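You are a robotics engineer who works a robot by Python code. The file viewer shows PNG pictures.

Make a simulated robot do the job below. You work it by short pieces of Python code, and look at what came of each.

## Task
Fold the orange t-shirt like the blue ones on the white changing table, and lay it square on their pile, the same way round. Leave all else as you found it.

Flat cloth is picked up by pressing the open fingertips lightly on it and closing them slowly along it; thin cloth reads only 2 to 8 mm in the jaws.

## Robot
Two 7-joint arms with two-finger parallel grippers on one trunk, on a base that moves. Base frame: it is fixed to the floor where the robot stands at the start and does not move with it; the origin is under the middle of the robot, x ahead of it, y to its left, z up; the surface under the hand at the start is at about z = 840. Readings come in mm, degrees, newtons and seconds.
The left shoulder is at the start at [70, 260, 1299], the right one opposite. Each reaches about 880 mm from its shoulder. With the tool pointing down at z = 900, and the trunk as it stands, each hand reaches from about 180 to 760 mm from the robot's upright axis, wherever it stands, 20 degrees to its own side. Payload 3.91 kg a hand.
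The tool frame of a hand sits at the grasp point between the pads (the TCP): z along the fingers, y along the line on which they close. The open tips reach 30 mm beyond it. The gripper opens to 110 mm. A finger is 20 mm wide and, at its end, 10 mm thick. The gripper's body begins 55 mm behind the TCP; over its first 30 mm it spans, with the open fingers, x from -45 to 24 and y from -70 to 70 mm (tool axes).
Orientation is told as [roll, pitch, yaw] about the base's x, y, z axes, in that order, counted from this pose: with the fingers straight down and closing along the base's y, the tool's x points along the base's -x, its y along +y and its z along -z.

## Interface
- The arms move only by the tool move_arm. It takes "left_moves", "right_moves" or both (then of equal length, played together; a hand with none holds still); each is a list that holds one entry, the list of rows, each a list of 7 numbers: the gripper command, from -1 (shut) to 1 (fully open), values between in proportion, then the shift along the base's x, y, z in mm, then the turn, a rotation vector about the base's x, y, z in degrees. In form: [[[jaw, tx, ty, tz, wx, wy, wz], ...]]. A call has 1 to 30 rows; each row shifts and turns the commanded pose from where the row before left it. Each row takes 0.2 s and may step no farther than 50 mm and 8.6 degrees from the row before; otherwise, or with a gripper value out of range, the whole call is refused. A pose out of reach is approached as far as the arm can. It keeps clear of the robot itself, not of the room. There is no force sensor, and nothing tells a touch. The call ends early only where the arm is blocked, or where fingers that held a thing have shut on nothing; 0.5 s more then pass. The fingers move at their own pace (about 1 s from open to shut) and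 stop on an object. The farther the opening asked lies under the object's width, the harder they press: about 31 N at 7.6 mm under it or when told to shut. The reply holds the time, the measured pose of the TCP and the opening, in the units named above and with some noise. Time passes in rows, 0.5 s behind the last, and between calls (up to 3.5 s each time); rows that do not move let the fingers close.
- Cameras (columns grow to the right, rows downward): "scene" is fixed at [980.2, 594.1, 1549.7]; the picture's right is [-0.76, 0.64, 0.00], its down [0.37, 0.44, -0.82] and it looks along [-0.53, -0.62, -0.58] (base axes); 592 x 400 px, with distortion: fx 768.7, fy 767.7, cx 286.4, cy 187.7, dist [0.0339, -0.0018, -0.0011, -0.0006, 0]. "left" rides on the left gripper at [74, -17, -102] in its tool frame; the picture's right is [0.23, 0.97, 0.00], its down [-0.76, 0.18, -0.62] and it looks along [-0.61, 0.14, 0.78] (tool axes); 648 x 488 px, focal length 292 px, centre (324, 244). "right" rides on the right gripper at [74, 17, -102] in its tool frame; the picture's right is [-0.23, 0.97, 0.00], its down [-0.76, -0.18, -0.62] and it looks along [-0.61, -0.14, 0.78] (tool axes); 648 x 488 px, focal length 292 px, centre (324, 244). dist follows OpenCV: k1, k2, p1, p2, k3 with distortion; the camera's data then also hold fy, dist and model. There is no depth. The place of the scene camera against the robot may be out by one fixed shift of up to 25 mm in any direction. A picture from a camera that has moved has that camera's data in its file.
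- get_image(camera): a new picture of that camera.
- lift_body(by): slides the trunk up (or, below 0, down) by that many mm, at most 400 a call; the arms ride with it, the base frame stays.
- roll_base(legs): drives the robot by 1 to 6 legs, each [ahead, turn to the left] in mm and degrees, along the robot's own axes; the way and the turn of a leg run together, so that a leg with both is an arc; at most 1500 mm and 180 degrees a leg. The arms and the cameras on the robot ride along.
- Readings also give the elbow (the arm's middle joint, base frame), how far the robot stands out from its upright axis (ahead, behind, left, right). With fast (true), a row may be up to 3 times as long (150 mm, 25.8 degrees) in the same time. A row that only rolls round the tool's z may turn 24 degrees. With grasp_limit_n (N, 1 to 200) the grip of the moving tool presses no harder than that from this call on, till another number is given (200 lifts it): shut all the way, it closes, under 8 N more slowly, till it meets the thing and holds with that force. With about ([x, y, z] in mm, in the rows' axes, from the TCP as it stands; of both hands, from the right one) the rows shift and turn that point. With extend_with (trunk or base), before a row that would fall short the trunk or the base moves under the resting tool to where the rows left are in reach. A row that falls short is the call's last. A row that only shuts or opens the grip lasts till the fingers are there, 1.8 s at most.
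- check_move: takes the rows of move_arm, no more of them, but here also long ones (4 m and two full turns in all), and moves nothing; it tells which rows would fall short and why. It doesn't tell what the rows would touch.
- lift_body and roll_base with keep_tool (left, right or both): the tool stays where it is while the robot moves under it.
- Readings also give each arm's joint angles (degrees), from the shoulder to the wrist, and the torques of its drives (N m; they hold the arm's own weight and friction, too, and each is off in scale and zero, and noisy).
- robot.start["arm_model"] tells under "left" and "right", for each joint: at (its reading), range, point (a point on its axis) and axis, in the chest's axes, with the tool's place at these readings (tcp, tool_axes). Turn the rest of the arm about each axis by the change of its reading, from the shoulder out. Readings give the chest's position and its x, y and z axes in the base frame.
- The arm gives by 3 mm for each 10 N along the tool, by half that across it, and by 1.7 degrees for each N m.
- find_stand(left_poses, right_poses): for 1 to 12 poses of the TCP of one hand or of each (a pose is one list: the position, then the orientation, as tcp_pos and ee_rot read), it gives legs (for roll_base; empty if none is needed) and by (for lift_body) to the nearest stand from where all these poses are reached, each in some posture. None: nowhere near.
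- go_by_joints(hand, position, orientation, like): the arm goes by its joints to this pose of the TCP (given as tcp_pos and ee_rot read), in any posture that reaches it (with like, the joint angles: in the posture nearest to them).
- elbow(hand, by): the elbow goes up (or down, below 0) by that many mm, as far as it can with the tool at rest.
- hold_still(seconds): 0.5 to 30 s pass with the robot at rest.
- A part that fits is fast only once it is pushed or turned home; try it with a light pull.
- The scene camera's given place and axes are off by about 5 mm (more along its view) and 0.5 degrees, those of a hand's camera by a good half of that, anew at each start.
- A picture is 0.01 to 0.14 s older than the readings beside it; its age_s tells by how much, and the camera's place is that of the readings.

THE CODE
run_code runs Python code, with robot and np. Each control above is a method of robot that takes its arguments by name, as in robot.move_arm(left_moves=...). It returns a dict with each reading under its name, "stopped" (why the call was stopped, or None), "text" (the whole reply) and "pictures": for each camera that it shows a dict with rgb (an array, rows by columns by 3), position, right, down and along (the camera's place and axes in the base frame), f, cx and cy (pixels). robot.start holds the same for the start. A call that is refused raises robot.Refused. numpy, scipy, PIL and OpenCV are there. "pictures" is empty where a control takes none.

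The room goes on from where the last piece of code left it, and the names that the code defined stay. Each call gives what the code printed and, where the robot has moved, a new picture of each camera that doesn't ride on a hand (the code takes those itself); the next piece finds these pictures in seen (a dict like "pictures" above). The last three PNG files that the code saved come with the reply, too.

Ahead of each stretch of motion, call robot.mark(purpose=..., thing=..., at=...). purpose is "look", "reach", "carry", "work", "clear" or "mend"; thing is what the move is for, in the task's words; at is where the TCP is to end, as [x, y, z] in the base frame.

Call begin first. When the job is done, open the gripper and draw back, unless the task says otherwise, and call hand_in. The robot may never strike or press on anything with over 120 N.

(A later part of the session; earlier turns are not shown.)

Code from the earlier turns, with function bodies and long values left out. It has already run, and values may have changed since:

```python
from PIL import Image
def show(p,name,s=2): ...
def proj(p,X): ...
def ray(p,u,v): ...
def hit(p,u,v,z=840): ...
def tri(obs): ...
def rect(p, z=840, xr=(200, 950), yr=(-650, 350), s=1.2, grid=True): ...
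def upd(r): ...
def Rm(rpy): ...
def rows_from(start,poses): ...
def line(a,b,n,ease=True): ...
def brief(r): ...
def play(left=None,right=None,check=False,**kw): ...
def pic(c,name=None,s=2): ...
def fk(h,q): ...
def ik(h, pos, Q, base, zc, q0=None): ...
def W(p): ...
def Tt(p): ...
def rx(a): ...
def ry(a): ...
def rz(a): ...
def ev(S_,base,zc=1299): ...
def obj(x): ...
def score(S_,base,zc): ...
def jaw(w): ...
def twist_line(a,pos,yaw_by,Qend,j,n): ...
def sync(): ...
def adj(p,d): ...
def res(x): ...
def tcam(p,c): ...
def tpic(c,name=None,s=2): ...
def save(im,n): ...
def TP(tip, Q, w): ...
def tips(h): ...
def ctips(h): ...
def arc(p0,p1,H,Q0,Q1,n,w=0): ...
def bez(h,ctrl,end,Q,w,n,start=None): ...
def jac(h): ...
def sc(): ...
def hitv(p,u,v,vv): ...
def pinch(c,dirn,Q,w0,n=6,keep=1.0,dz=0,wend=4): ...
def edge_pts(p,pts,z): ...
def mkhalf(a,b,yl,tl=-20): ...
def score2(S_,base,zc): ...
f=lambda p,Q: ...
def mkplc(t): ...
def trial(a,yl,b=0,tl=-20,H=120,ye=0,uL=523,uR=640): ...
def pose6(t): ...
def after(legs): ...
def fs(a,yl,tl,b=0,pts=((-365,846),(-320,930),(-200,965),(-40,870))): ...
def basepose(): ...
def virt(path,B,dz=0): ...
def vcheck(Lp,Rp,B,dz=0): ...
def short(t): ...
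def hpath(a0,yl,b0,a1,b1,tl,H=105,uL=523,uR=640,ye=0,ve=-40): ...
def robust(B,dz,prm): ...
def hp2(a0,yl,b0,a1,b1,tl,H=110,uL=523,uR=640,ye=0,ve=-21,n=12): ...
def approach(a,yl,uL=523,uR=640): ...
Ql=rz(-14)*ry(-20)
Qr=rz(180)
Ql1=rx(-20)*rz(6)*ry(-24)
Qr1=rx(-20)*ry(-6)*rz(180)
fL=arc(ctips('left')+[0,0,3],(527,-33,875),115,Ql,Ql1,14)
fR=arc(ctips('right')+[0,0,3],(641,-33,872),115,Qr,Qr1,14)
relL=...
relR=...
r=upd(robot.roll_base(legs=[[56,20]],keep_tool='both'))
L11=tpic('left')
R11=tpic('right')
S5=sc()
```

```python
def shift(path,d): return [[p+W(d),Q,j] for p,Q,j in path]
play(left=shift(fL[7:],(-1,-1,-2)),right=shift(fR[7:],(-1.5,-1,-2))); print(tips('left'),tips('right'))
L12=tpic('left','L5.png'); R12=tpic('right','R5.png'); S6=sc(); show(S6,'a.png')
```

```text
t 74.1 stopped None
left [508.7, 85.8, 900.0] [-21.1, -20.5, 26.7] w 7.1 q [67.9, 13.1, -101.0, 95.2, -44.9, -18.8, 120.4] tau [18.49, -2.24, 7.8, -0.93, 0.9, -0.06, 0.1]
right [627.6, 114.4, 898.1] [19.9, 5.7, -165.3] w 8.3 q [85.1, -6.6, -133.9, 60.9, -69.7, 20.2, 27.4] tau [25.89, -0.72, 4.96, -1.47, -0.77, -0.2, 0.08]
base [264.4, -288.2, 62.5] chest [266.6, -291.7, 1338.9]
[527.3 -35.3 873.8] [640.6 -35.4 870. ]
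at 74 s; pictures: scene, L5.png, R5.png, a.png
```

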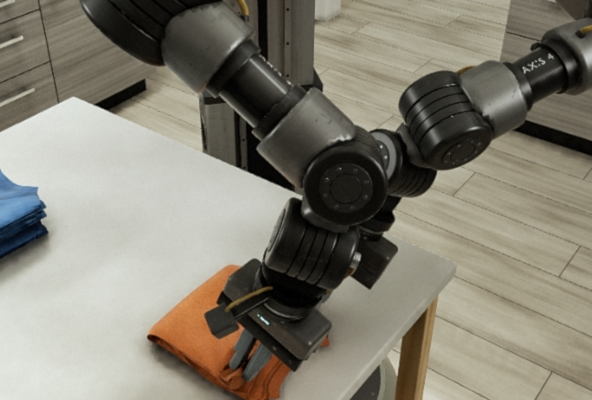

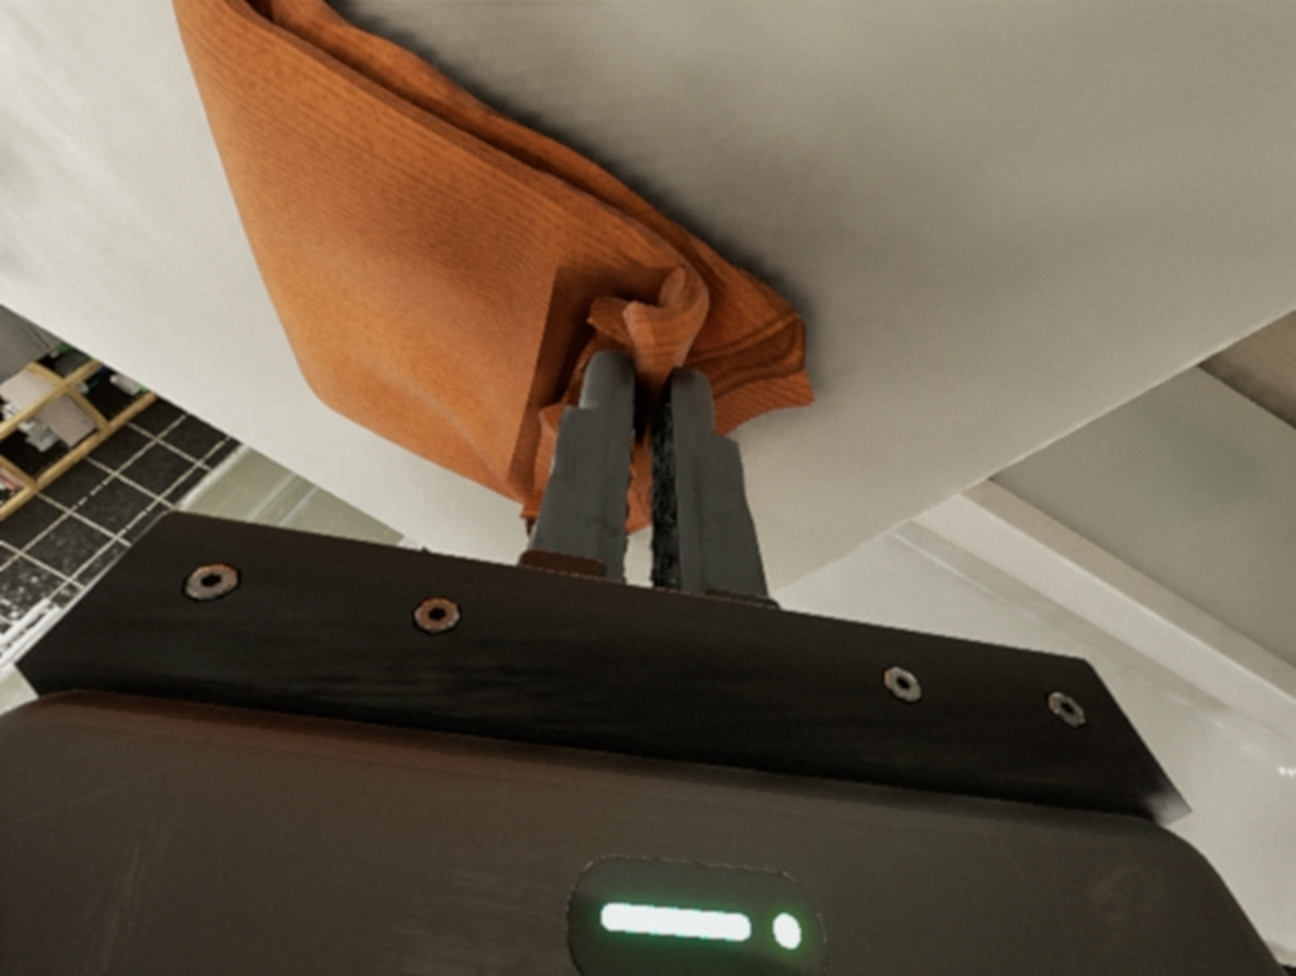

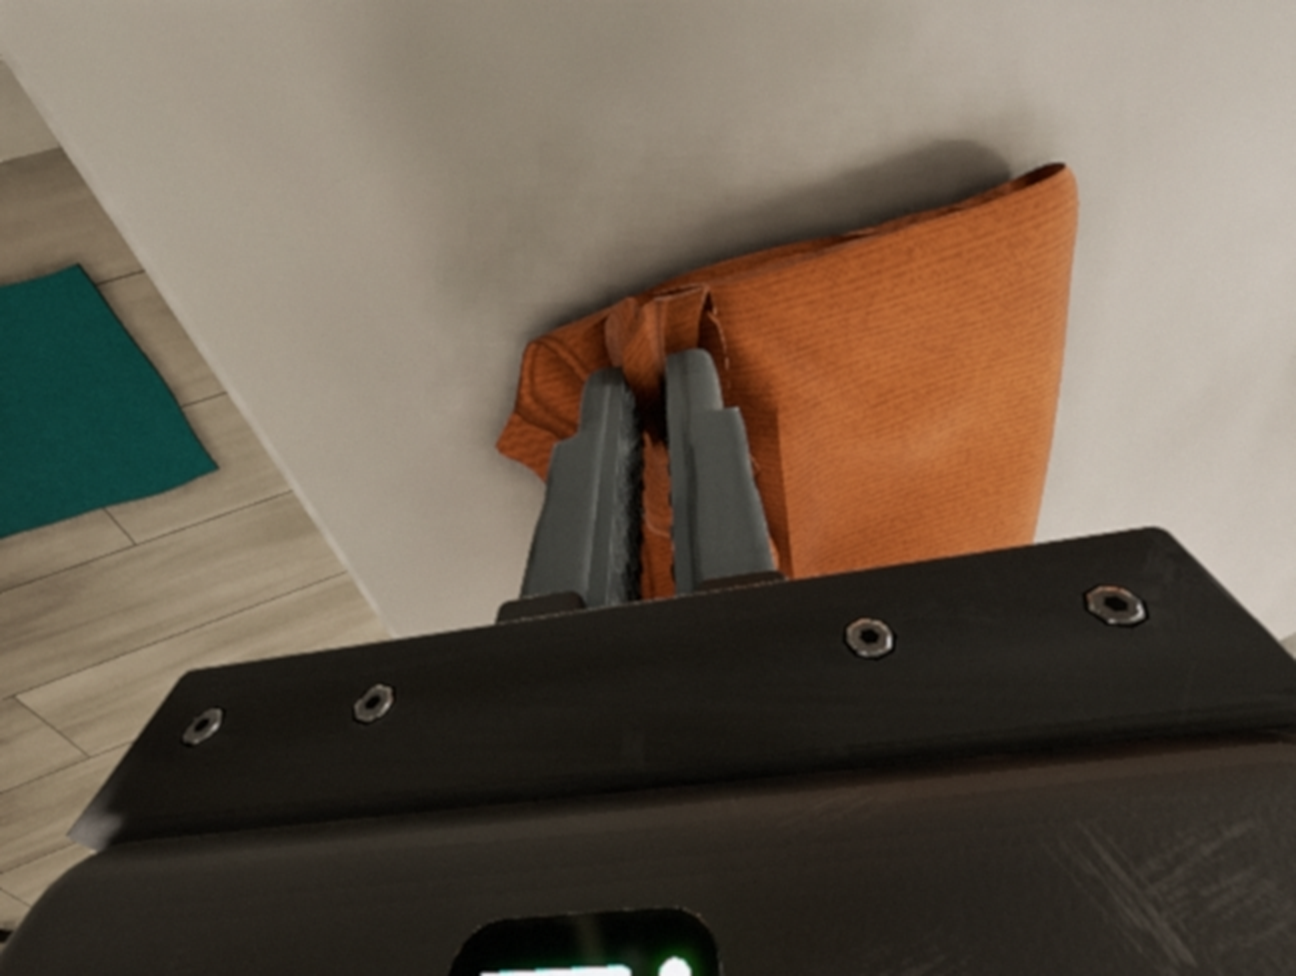

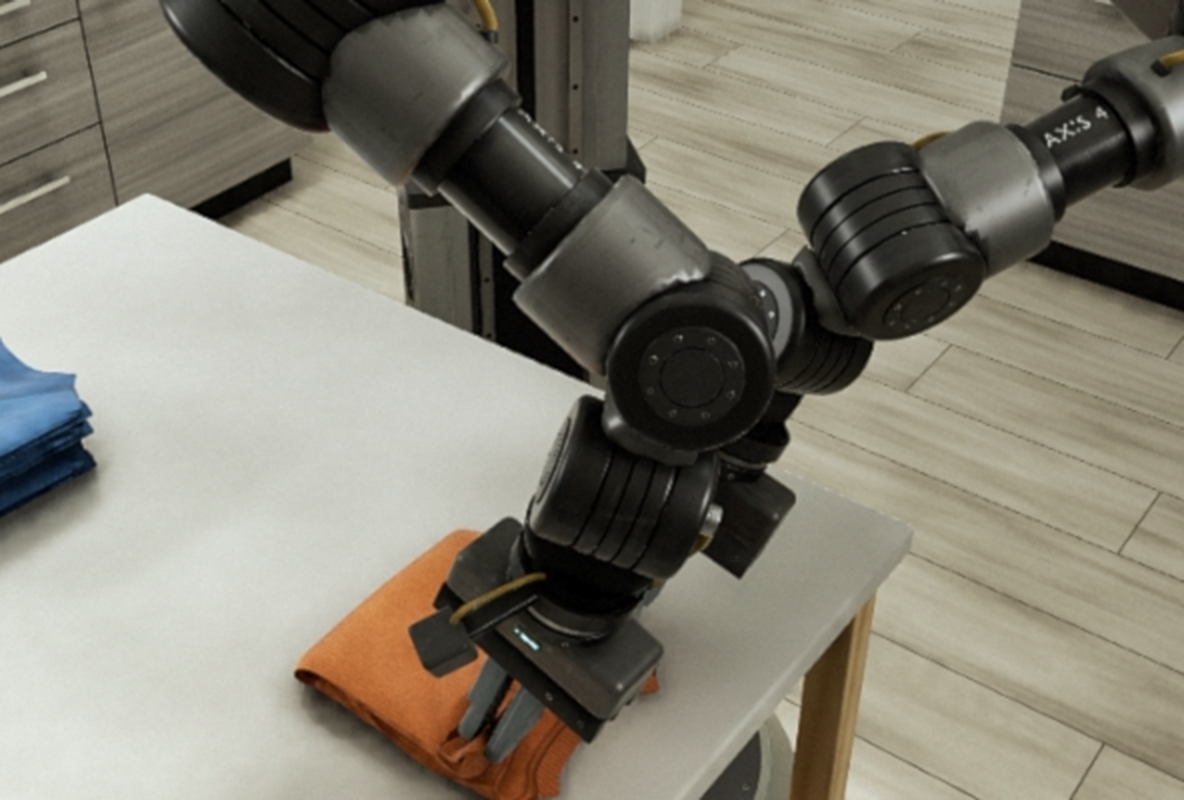

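```python
print(tri([(S6,296/2-.5,676/2-.5),(R12,1064/2-.5,164/2-.5)]))
print([hit(R12,u/2-.5,v/2-.5,860).round(1) for u,v in((1078,205),(1058,390),(1034,540))],[hit(L12,u/2-.5,v/2-.5,860).round(1) for u,v in((178,5),(240,210),(305,375))])
relL=[TP((526,-33,875),Ql1,16),TP((526,-29,877),Ql1,30),TP((526,-22,878),Ql1,42),TP((526,-8,878),Ql1,44),TP((526,8,880),Ql1,44),TP((526,22,888),rx(-16)*rz(4)*ry(-24),44),TP((526,22,915),rx(-10)*rz(2)*ry(-24),46),TP((526,0,945),rx(-4)*ry(-24),48)]
Qq=ry(-6)*rz(180)
relR=[TP((639.5,-33,872),Qr1,16),TP((639.5,-29,874),Qr1,30),TP((639.5,-22,875),Qr1,42),TP((639.5,-8,875),Qr1,44),TP((639.5,8,877),Qr1,44),TP((639.5,22,885),rx(-16)*Qq,44),TP((639.5,22,912),rx(-10)*Qq,46),TP((639.5,0,942),rx(-4)*Qq,48)]
play(left=relL,right=relR,check=True)
```

```text
(array([ 660.99700861, -167.34365955,  857.78366918]), [array([-0.1, -1.9]), array([-3.8, -1.7])])
[array([ 647.4, -175. ,  860. ]), array([ 586.4, -178.5,  860. ]), array([ 518.7, -178.3,  860. ])] [array([ 511.9, -174.1,  860. ]), array([ 572.3, -177.4,  860. ]), array([ 659.3, -172.8,  860. ])]
every row is in reach
at 74 s; pictures: scene
```

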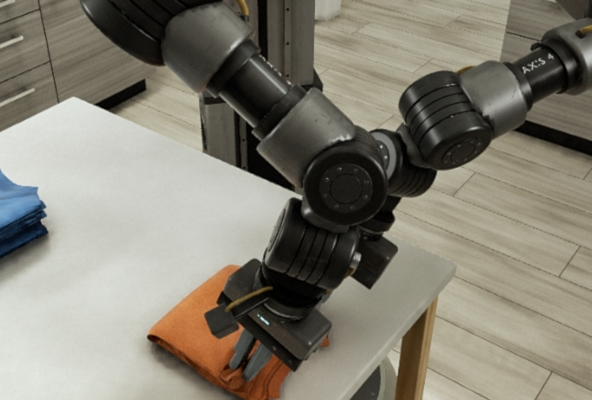

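```python
print(hit(R12,497/2-.5,447/2-.5,844).round(1),hit(L12,814/2-.5,403/2-.5,844).round(1),hit(S6,659/2-.5,692/2-.5,844).round(1))
Image.fromarray(L12['rgb']).crop((70,0,420,280)).resize((1400,1120),Image.LANCZOS).save('a.png')
Image.fromarray(S6['rgb']).crop((130,250,350,400)).resize((1320,900),Image.LANCZOS).save('b.png')
```

```text
[628.8   7.7 844. ] [528.5   9.4 844. ] [531.2   9.7 844. ]
at 74 s; pictures: a.png, b.png
```

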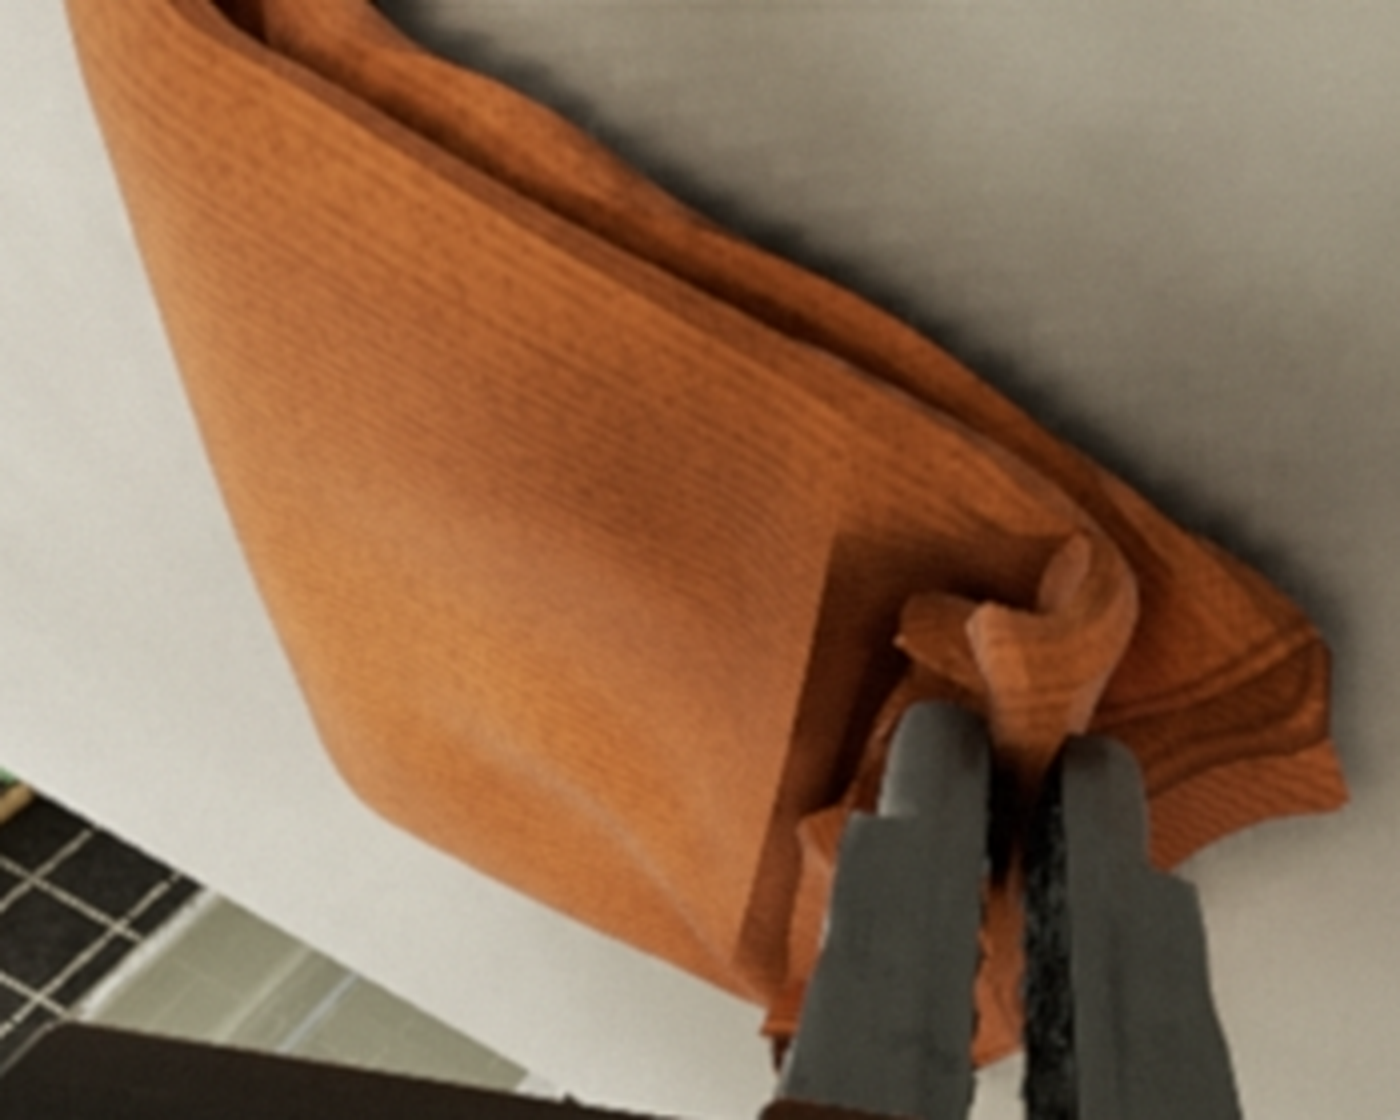

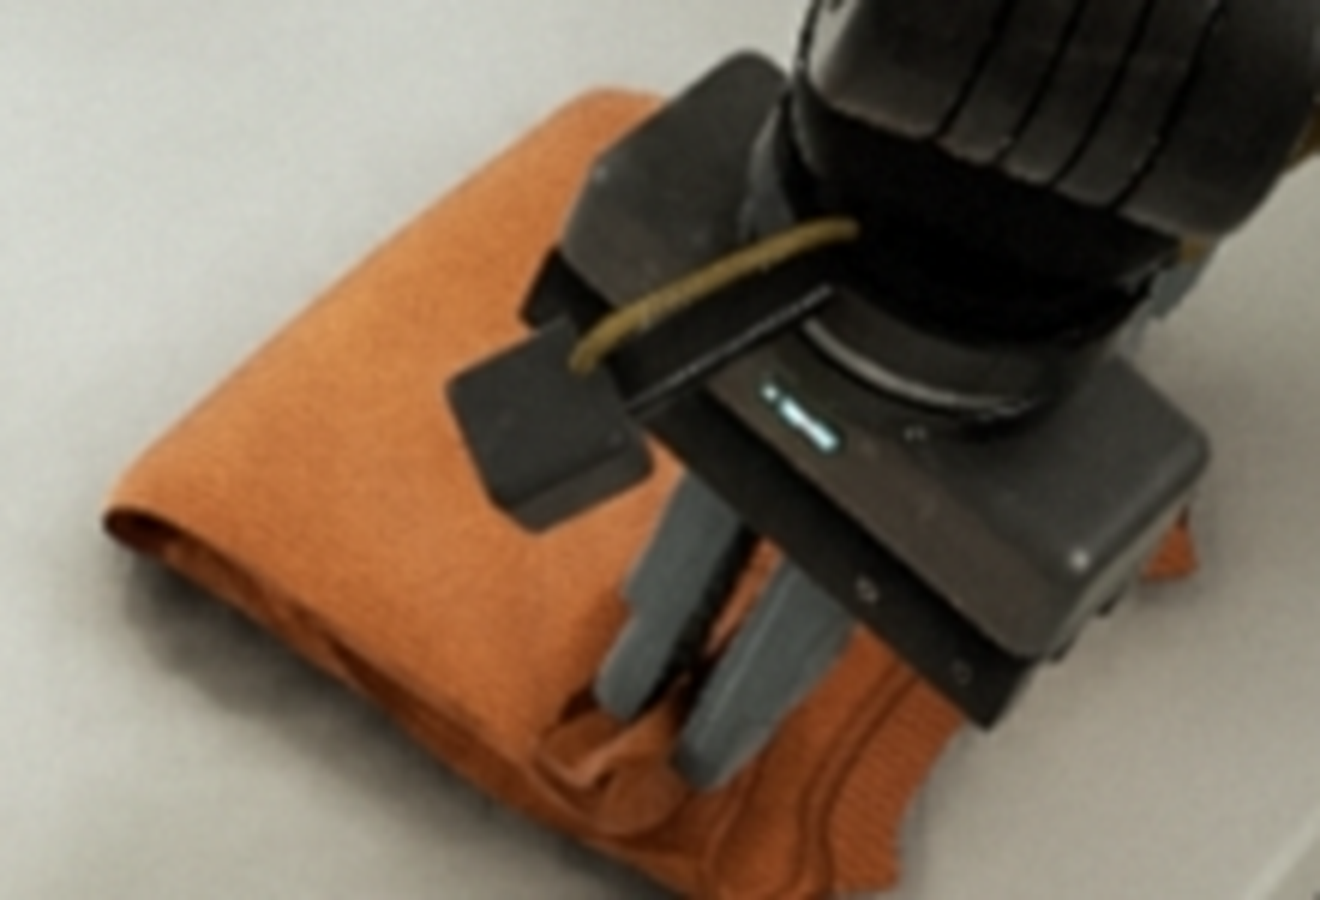

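```python
robot.mark(purpose='clear',thing='orange t-shirt, hem',at=list(relL[-1][0]))
Ql2=ry(-22); Qr2=rz(180)
relL2=relL+[TP((526,-40,962),ry(-23),48),TP((526,-80,965),Ql2,48)]
relR2=relR+[TP((639.5,-40,960),ry(-3)*Qr2,48),TP((639.5,-80,963),Qr2,48)]
play(left=relL2,right=relR2); print(tips('left'),tips('right'))
L13=tpic('left','L5.png'); R13=tpic('right','R5.png'); S7=sc()
save(np.hstack([rect(p,z=860,xr=(470,700),yr=(-210,50),s=2) for p in (L13,R13,S7)]),'a.png')
```

```text
t 76.6 stopped None
left [521.0, 32.9, 993.3] [0.0, -22.3, 12.4] w 49.1 q [82.6, -2.8, -102.0, 109.3, -69.6, -30.2, 147.8] tau [16.1, -1.42, 8.13, -2.8, 0.3, -0.36, -0.05]
right [642.9, 60.6, 993.6] [-0.2, 0.3, -167.2] w 47.6 q [96.8, 21.3, -118.5, 105.9, -63.3, -1.2, 42.5] tau [22.84, -1.22, 7.2, 0.11, -0.2, -0.19, -0.04]
base [264.4, -288.2, 62.5] chest [266.8, -292.2, 1338.0]
[527.  -81.6 965.5] [640.8 -81.  963.6]
at 77 s; pictures: scene, L5.png, R5.png, a.png
```

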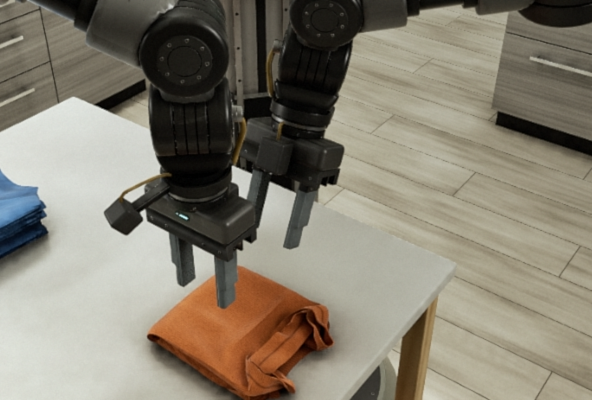

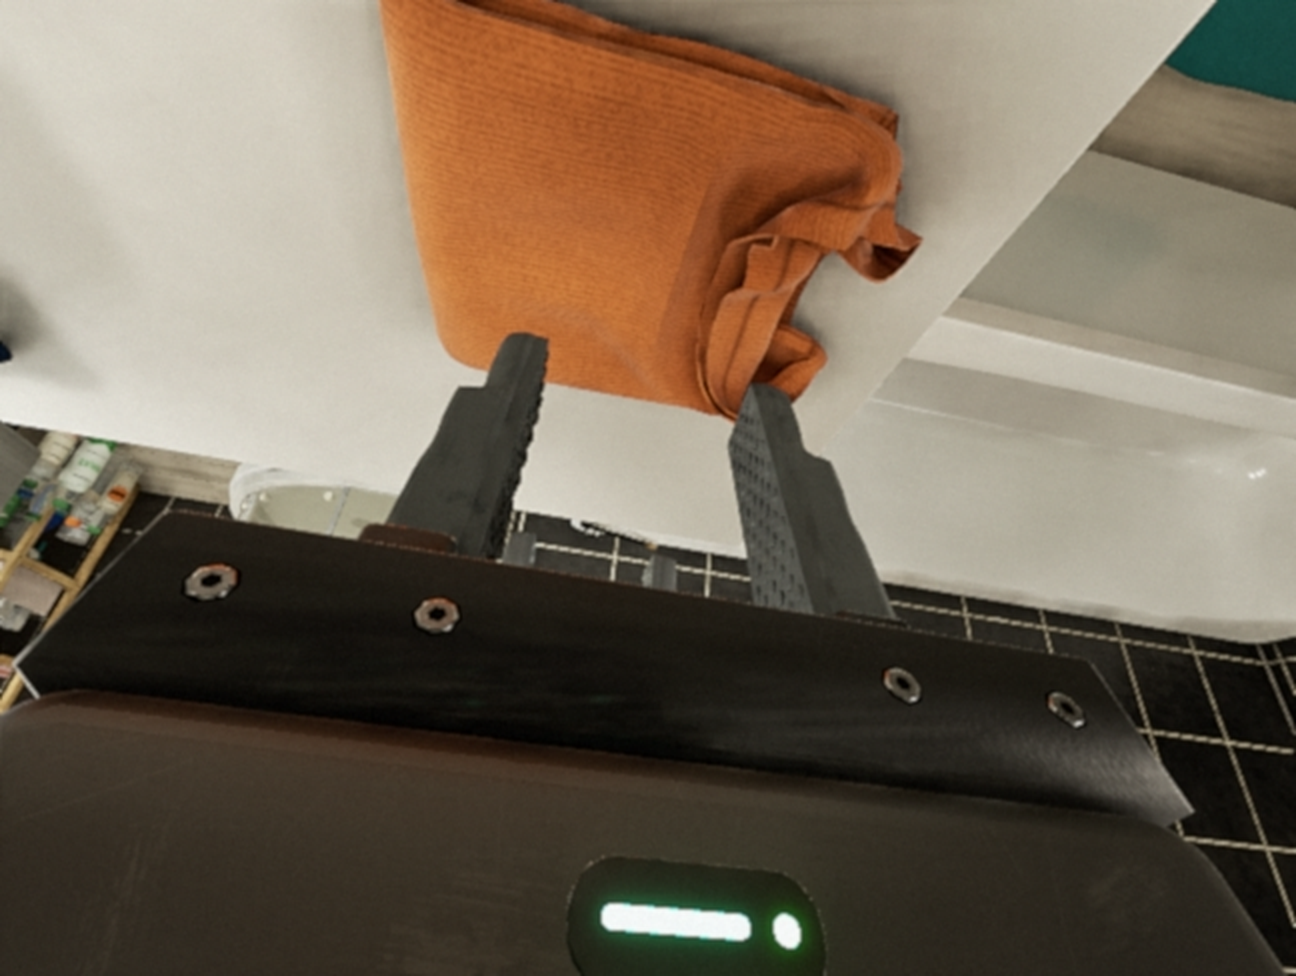

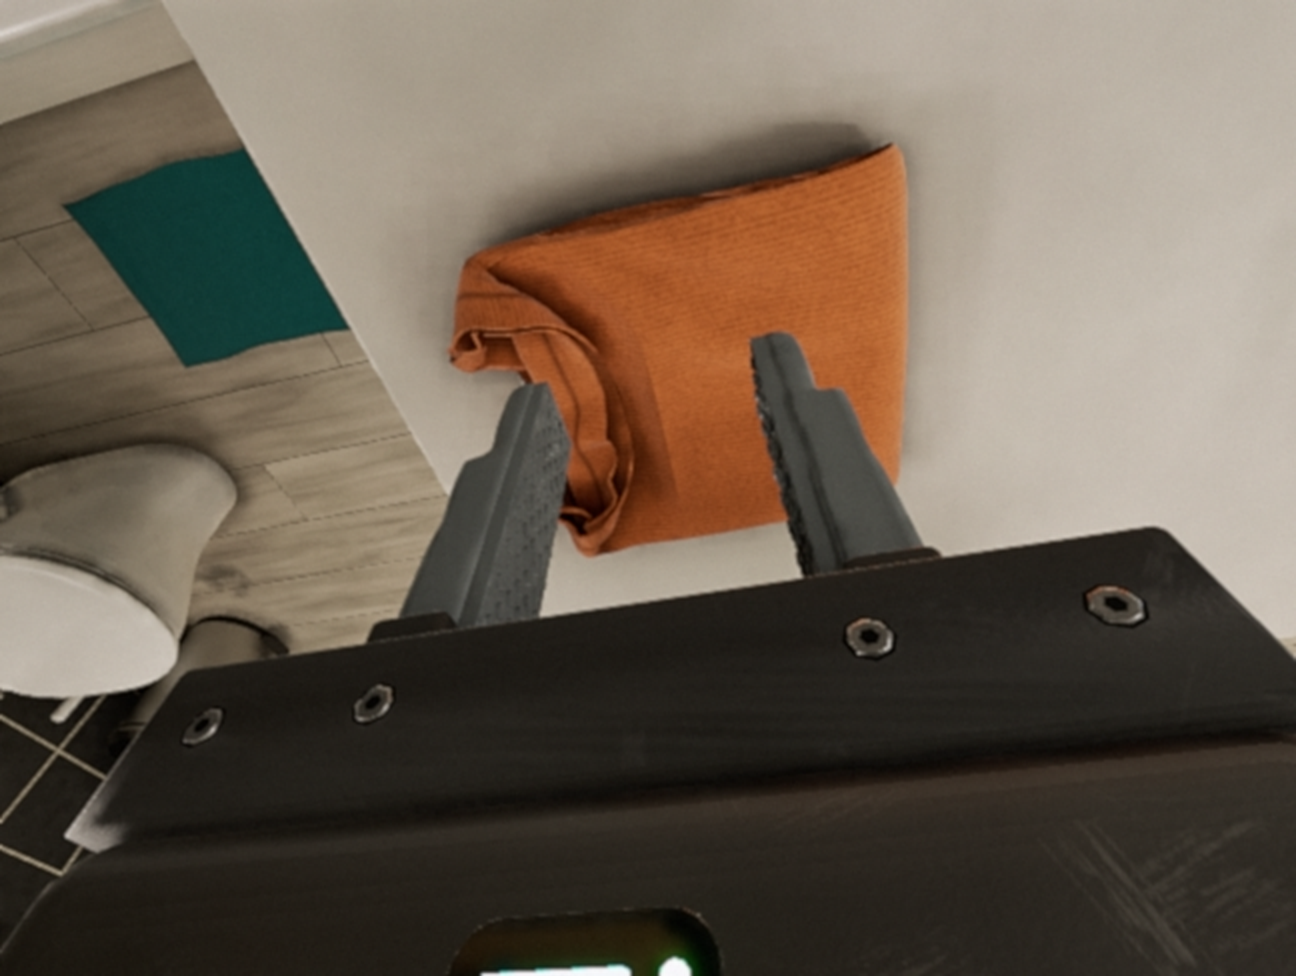

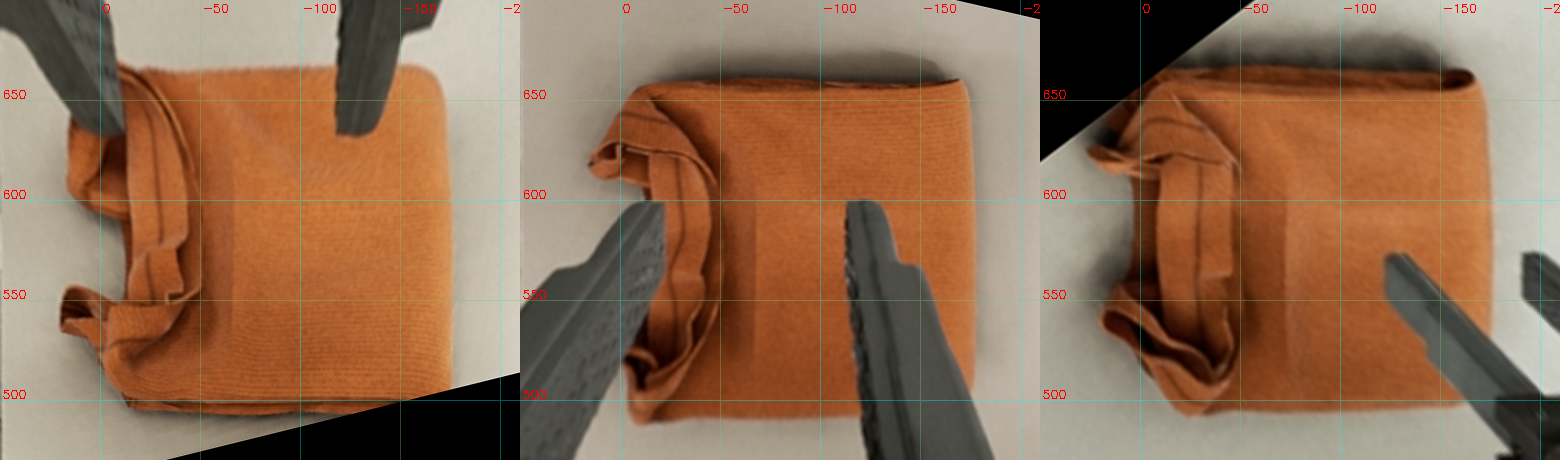

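```python
Image.fromarray(L13['rgb']).crop((320,40,480,220)).resize((960,1080),Image.LANCZOS).save('a.png')
Image.fromarray(R13['rgb']).crop((205,110,365,290)).resize((960,1080),Image.LANCZOS).save('b.png')
Image.fromarray(S7['rgb']).crop((200,280,350,400)).resize((1200,960),Image.LANCZOS).save('c.png')
```

```text
at 77 s; pictures: a.png, b.png, c.png
```

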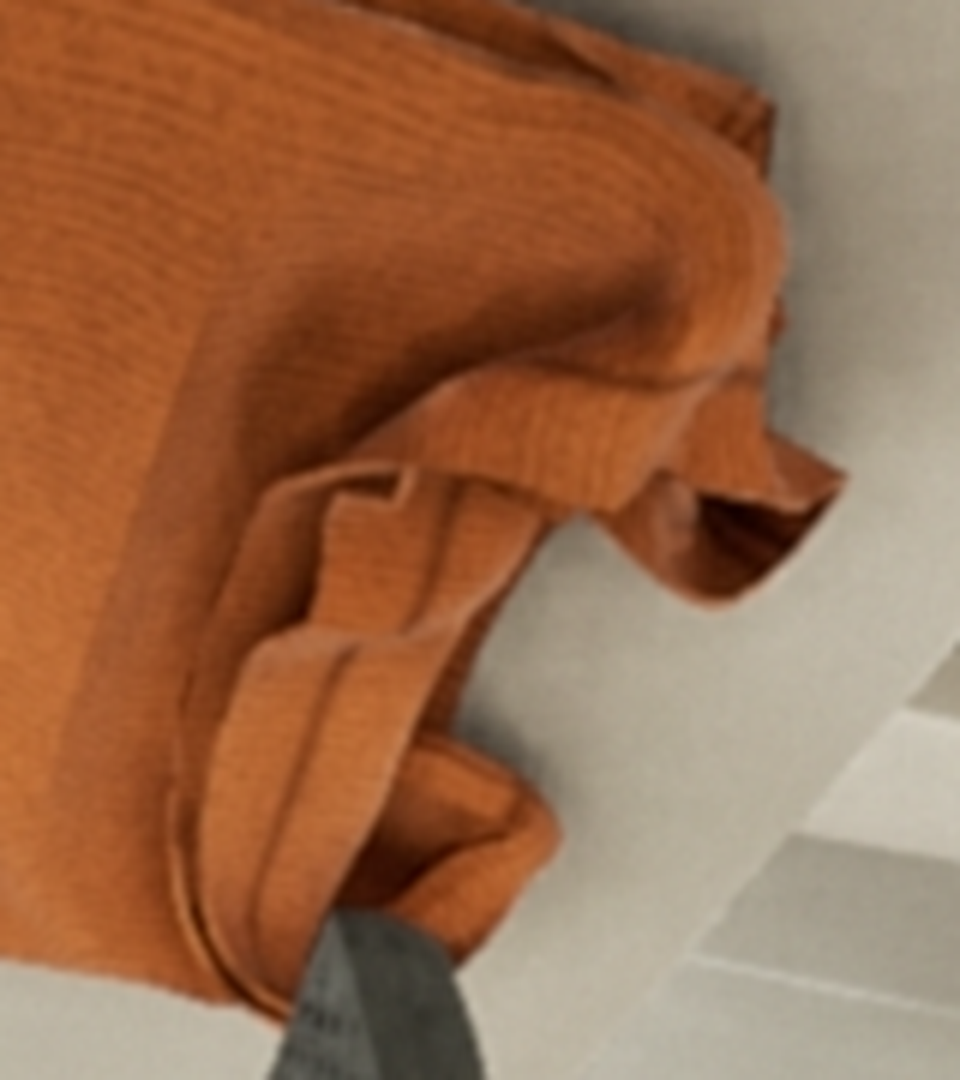

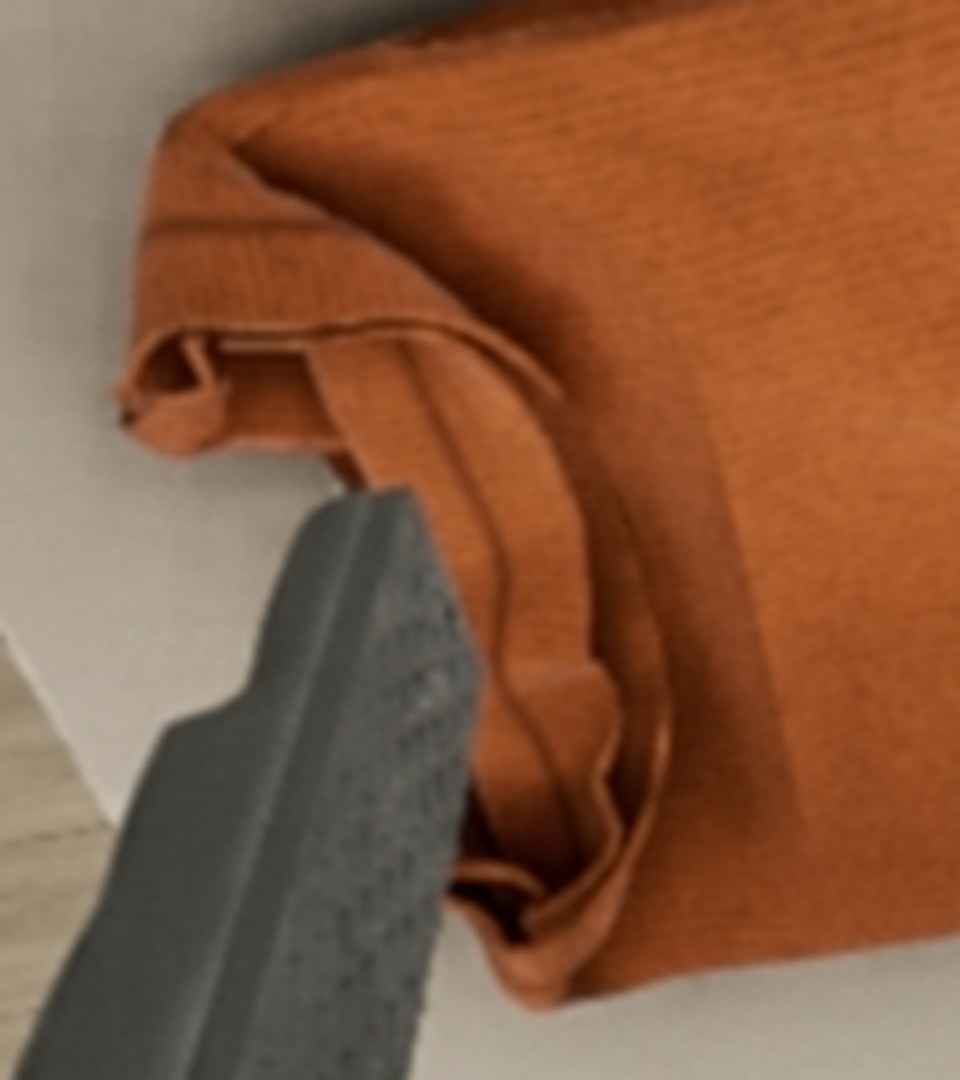

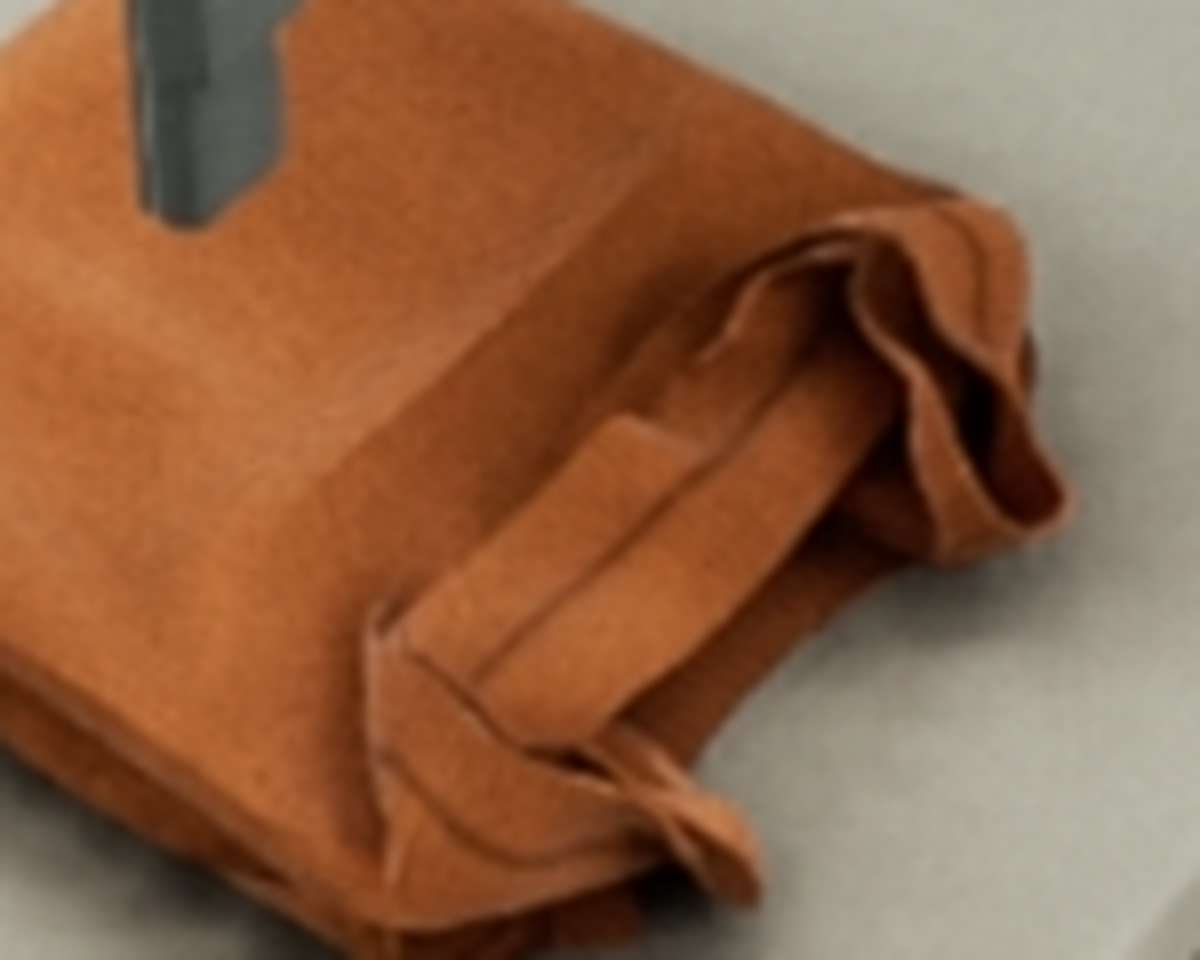

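```python
Lc=lambda x,y:(L13,x/6+320-.5,y/6+40-.5); Rc=lambda x,y:(R13,x/6+205-.5,y/6+110-.5); Sc=lambda x,y:(S7,x/8+200-.5,y/8+280-.5)
print('kink',tri([Lc(250,655),Rc(600,662),Sc(620,418)]))
print('near tip',tri([Lc(845,478),Sc(1070,505)]))
print('far tip',tri([Lc(560,835),Rc(118,400),Sc(760,895)]))
def curve_match(pa,A,pb,B,zs=np.arange(845,890,1.)):
    best=[]
    for z in zs:
        a=np.array([hit(p,u,v,z) for p,u,v in A]); b=np.array([hit(p,u,v,z) for p,u,v in B])
        ia=np.argsort(a[:,0]); ib=np.argsort(b[:,0])
        best.append((z,np.interp(580,a[ia,0],a[ia,1]),np.interp(580,b[ib,0],b[ib,1])))
    best=np.array(best); k=np.argmin(abs(best[:,1]-best[:,2])); return best[k]
line_R=[Rc(690,365),Rc(742,560),Rc(808,835)]; line_S=[Sc(690,120),Sc(500,325),Sc(330,470)]; line_L=[Lc(210,310),Lc(120,550),Lc(55,750)]
print('texture line',curve_match(0,line_R,0,line_S),curve_match(0,line_L,0,line_S))
eR=[Rc(610,470),Rc(650,580),Rc(670,700),Rc(655,800)]; eL=[Lc(262,495),Lc(215,610),Lc(185,700),Lc(178,800)]; eS=[Sc(720,280),Sc(640,345),Sc(560,430)]
print('front edge',curve_match(0,eR,0,eS),curve_match(0,eL,0,eS),curve_match(0,eL,0,eR))
fR_=[Rc(310,350),Rc(365,480)]; fL_=[Lc(540,525),Lc(440,650),Lc(350,870)]; fS=[Sc(850,480),Sc(740,600),Sc(610,720)]
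print('curl',curve_match(0,fL_,0,fS))
```

```text
kink (array([571.14365825, -43.42295448, 870.98655169]), [array([ 4.7, -2. ]), array([-1. , -1.6]), array([-3. , -2.2])])
near tip (array([535.65849268,  19.42069927, 859.05778139]), [array([-1.2,  0.2]), array([ 0.7, -0.1])])
far tip (array([616.19361814,  21.11512726, 848.71872088]), [array([-1. , -0.1]), array([-0.4,  0.9]), array([0.2, 0.4])])
texture line [866.         -68.26220333 -68.52536907] [867.         -67.7719107  -67.85804314]
front edge [858.         -52.10110912 -51.95309918] [860.         -50.86854236 -50.73530719] [876.         -53.8773134  -55.38623037]
curl [851.         -13.8791893  -13.78284714]
at 77 s; pictures: none, as the robot has not moved
```

```python
Qs=rx(10)*rz(180)
sR=bez('right',[(590,-78,940)],(580,-73,872),Qs,0,6)+[TP(p,Qs,0) for p in [(580,-69,861),(580,-60,857.5),(580,-50,859),(580,-40,865),(580,-28,870),(580,-13,871),(580,2,866),(580,16,859),(580,28,857),(581,38,866)]]
sR+=bez('right',[(590,42,930),(630,-10,955)],(638,-70,955),rz(180),48,7,start=sR[-1])
sL=bez('left',[(470,-100,965)],(455,-150,950),ry(-22),48,5); sL+=[sL[-1]]*(len(sR)-len(sL))
play(left=sL,right=sR,check=True)
```

```text
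every row is in reach
at 77 s; pictures: scene
```

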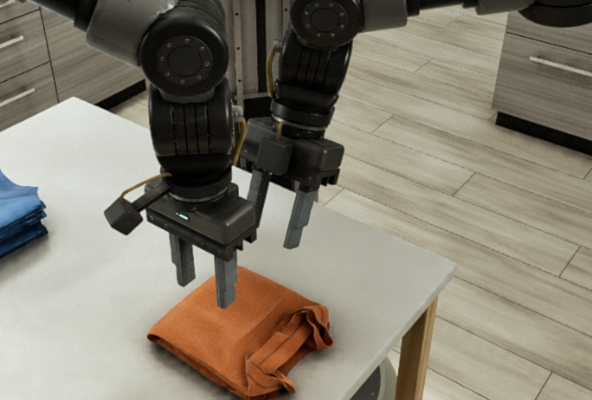

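```python
robot.mark(purpose='mend',thing='orange t-shirt: brush the turned-back hem flat',at=list(sR[14][0]))
play(left=sL[:8],right=sR[:8]); print(tips('left'),tips('right'))
L14=tpic('left','L5.png'); R14=tpic('right','R5.png'); S8=sc()
Image.fromarray(S8['rgb']).crop((140,250,350,400)).resize((1260,900),Image.LANCZOS).save('c.png')
```

```text
t 78.8 stopped None
left [468.1, -49.7, 977.3] [-0.3, -22.0, 12.5] w 49.1 q [77.0, -10.8, -104.4, 122.3, -83.7, -38.9, 172.6] tau [14.97, -2.47, 7.64, -2.11, 0.09, -0.48, 0.0]
right [581.6, 62.3, 887.2] [-10.0, 0.2, -167.2] w 0.0 q [81.9, 17.4, -120.5, 103.6, -51.7, -21.9, 41.4] tau [22.83, 0.0, 6.94, 2.09, 0.23, -0.47, 0.06]
base [264.4, -288.2, 62.5] chest [266.4, -291.7, 1338.5]
[ 457.2 -150.8  949.5] [581.3 -60.9 857.7]
at 79 s; pictures: scene, L5.png, R5.png, c.png
```

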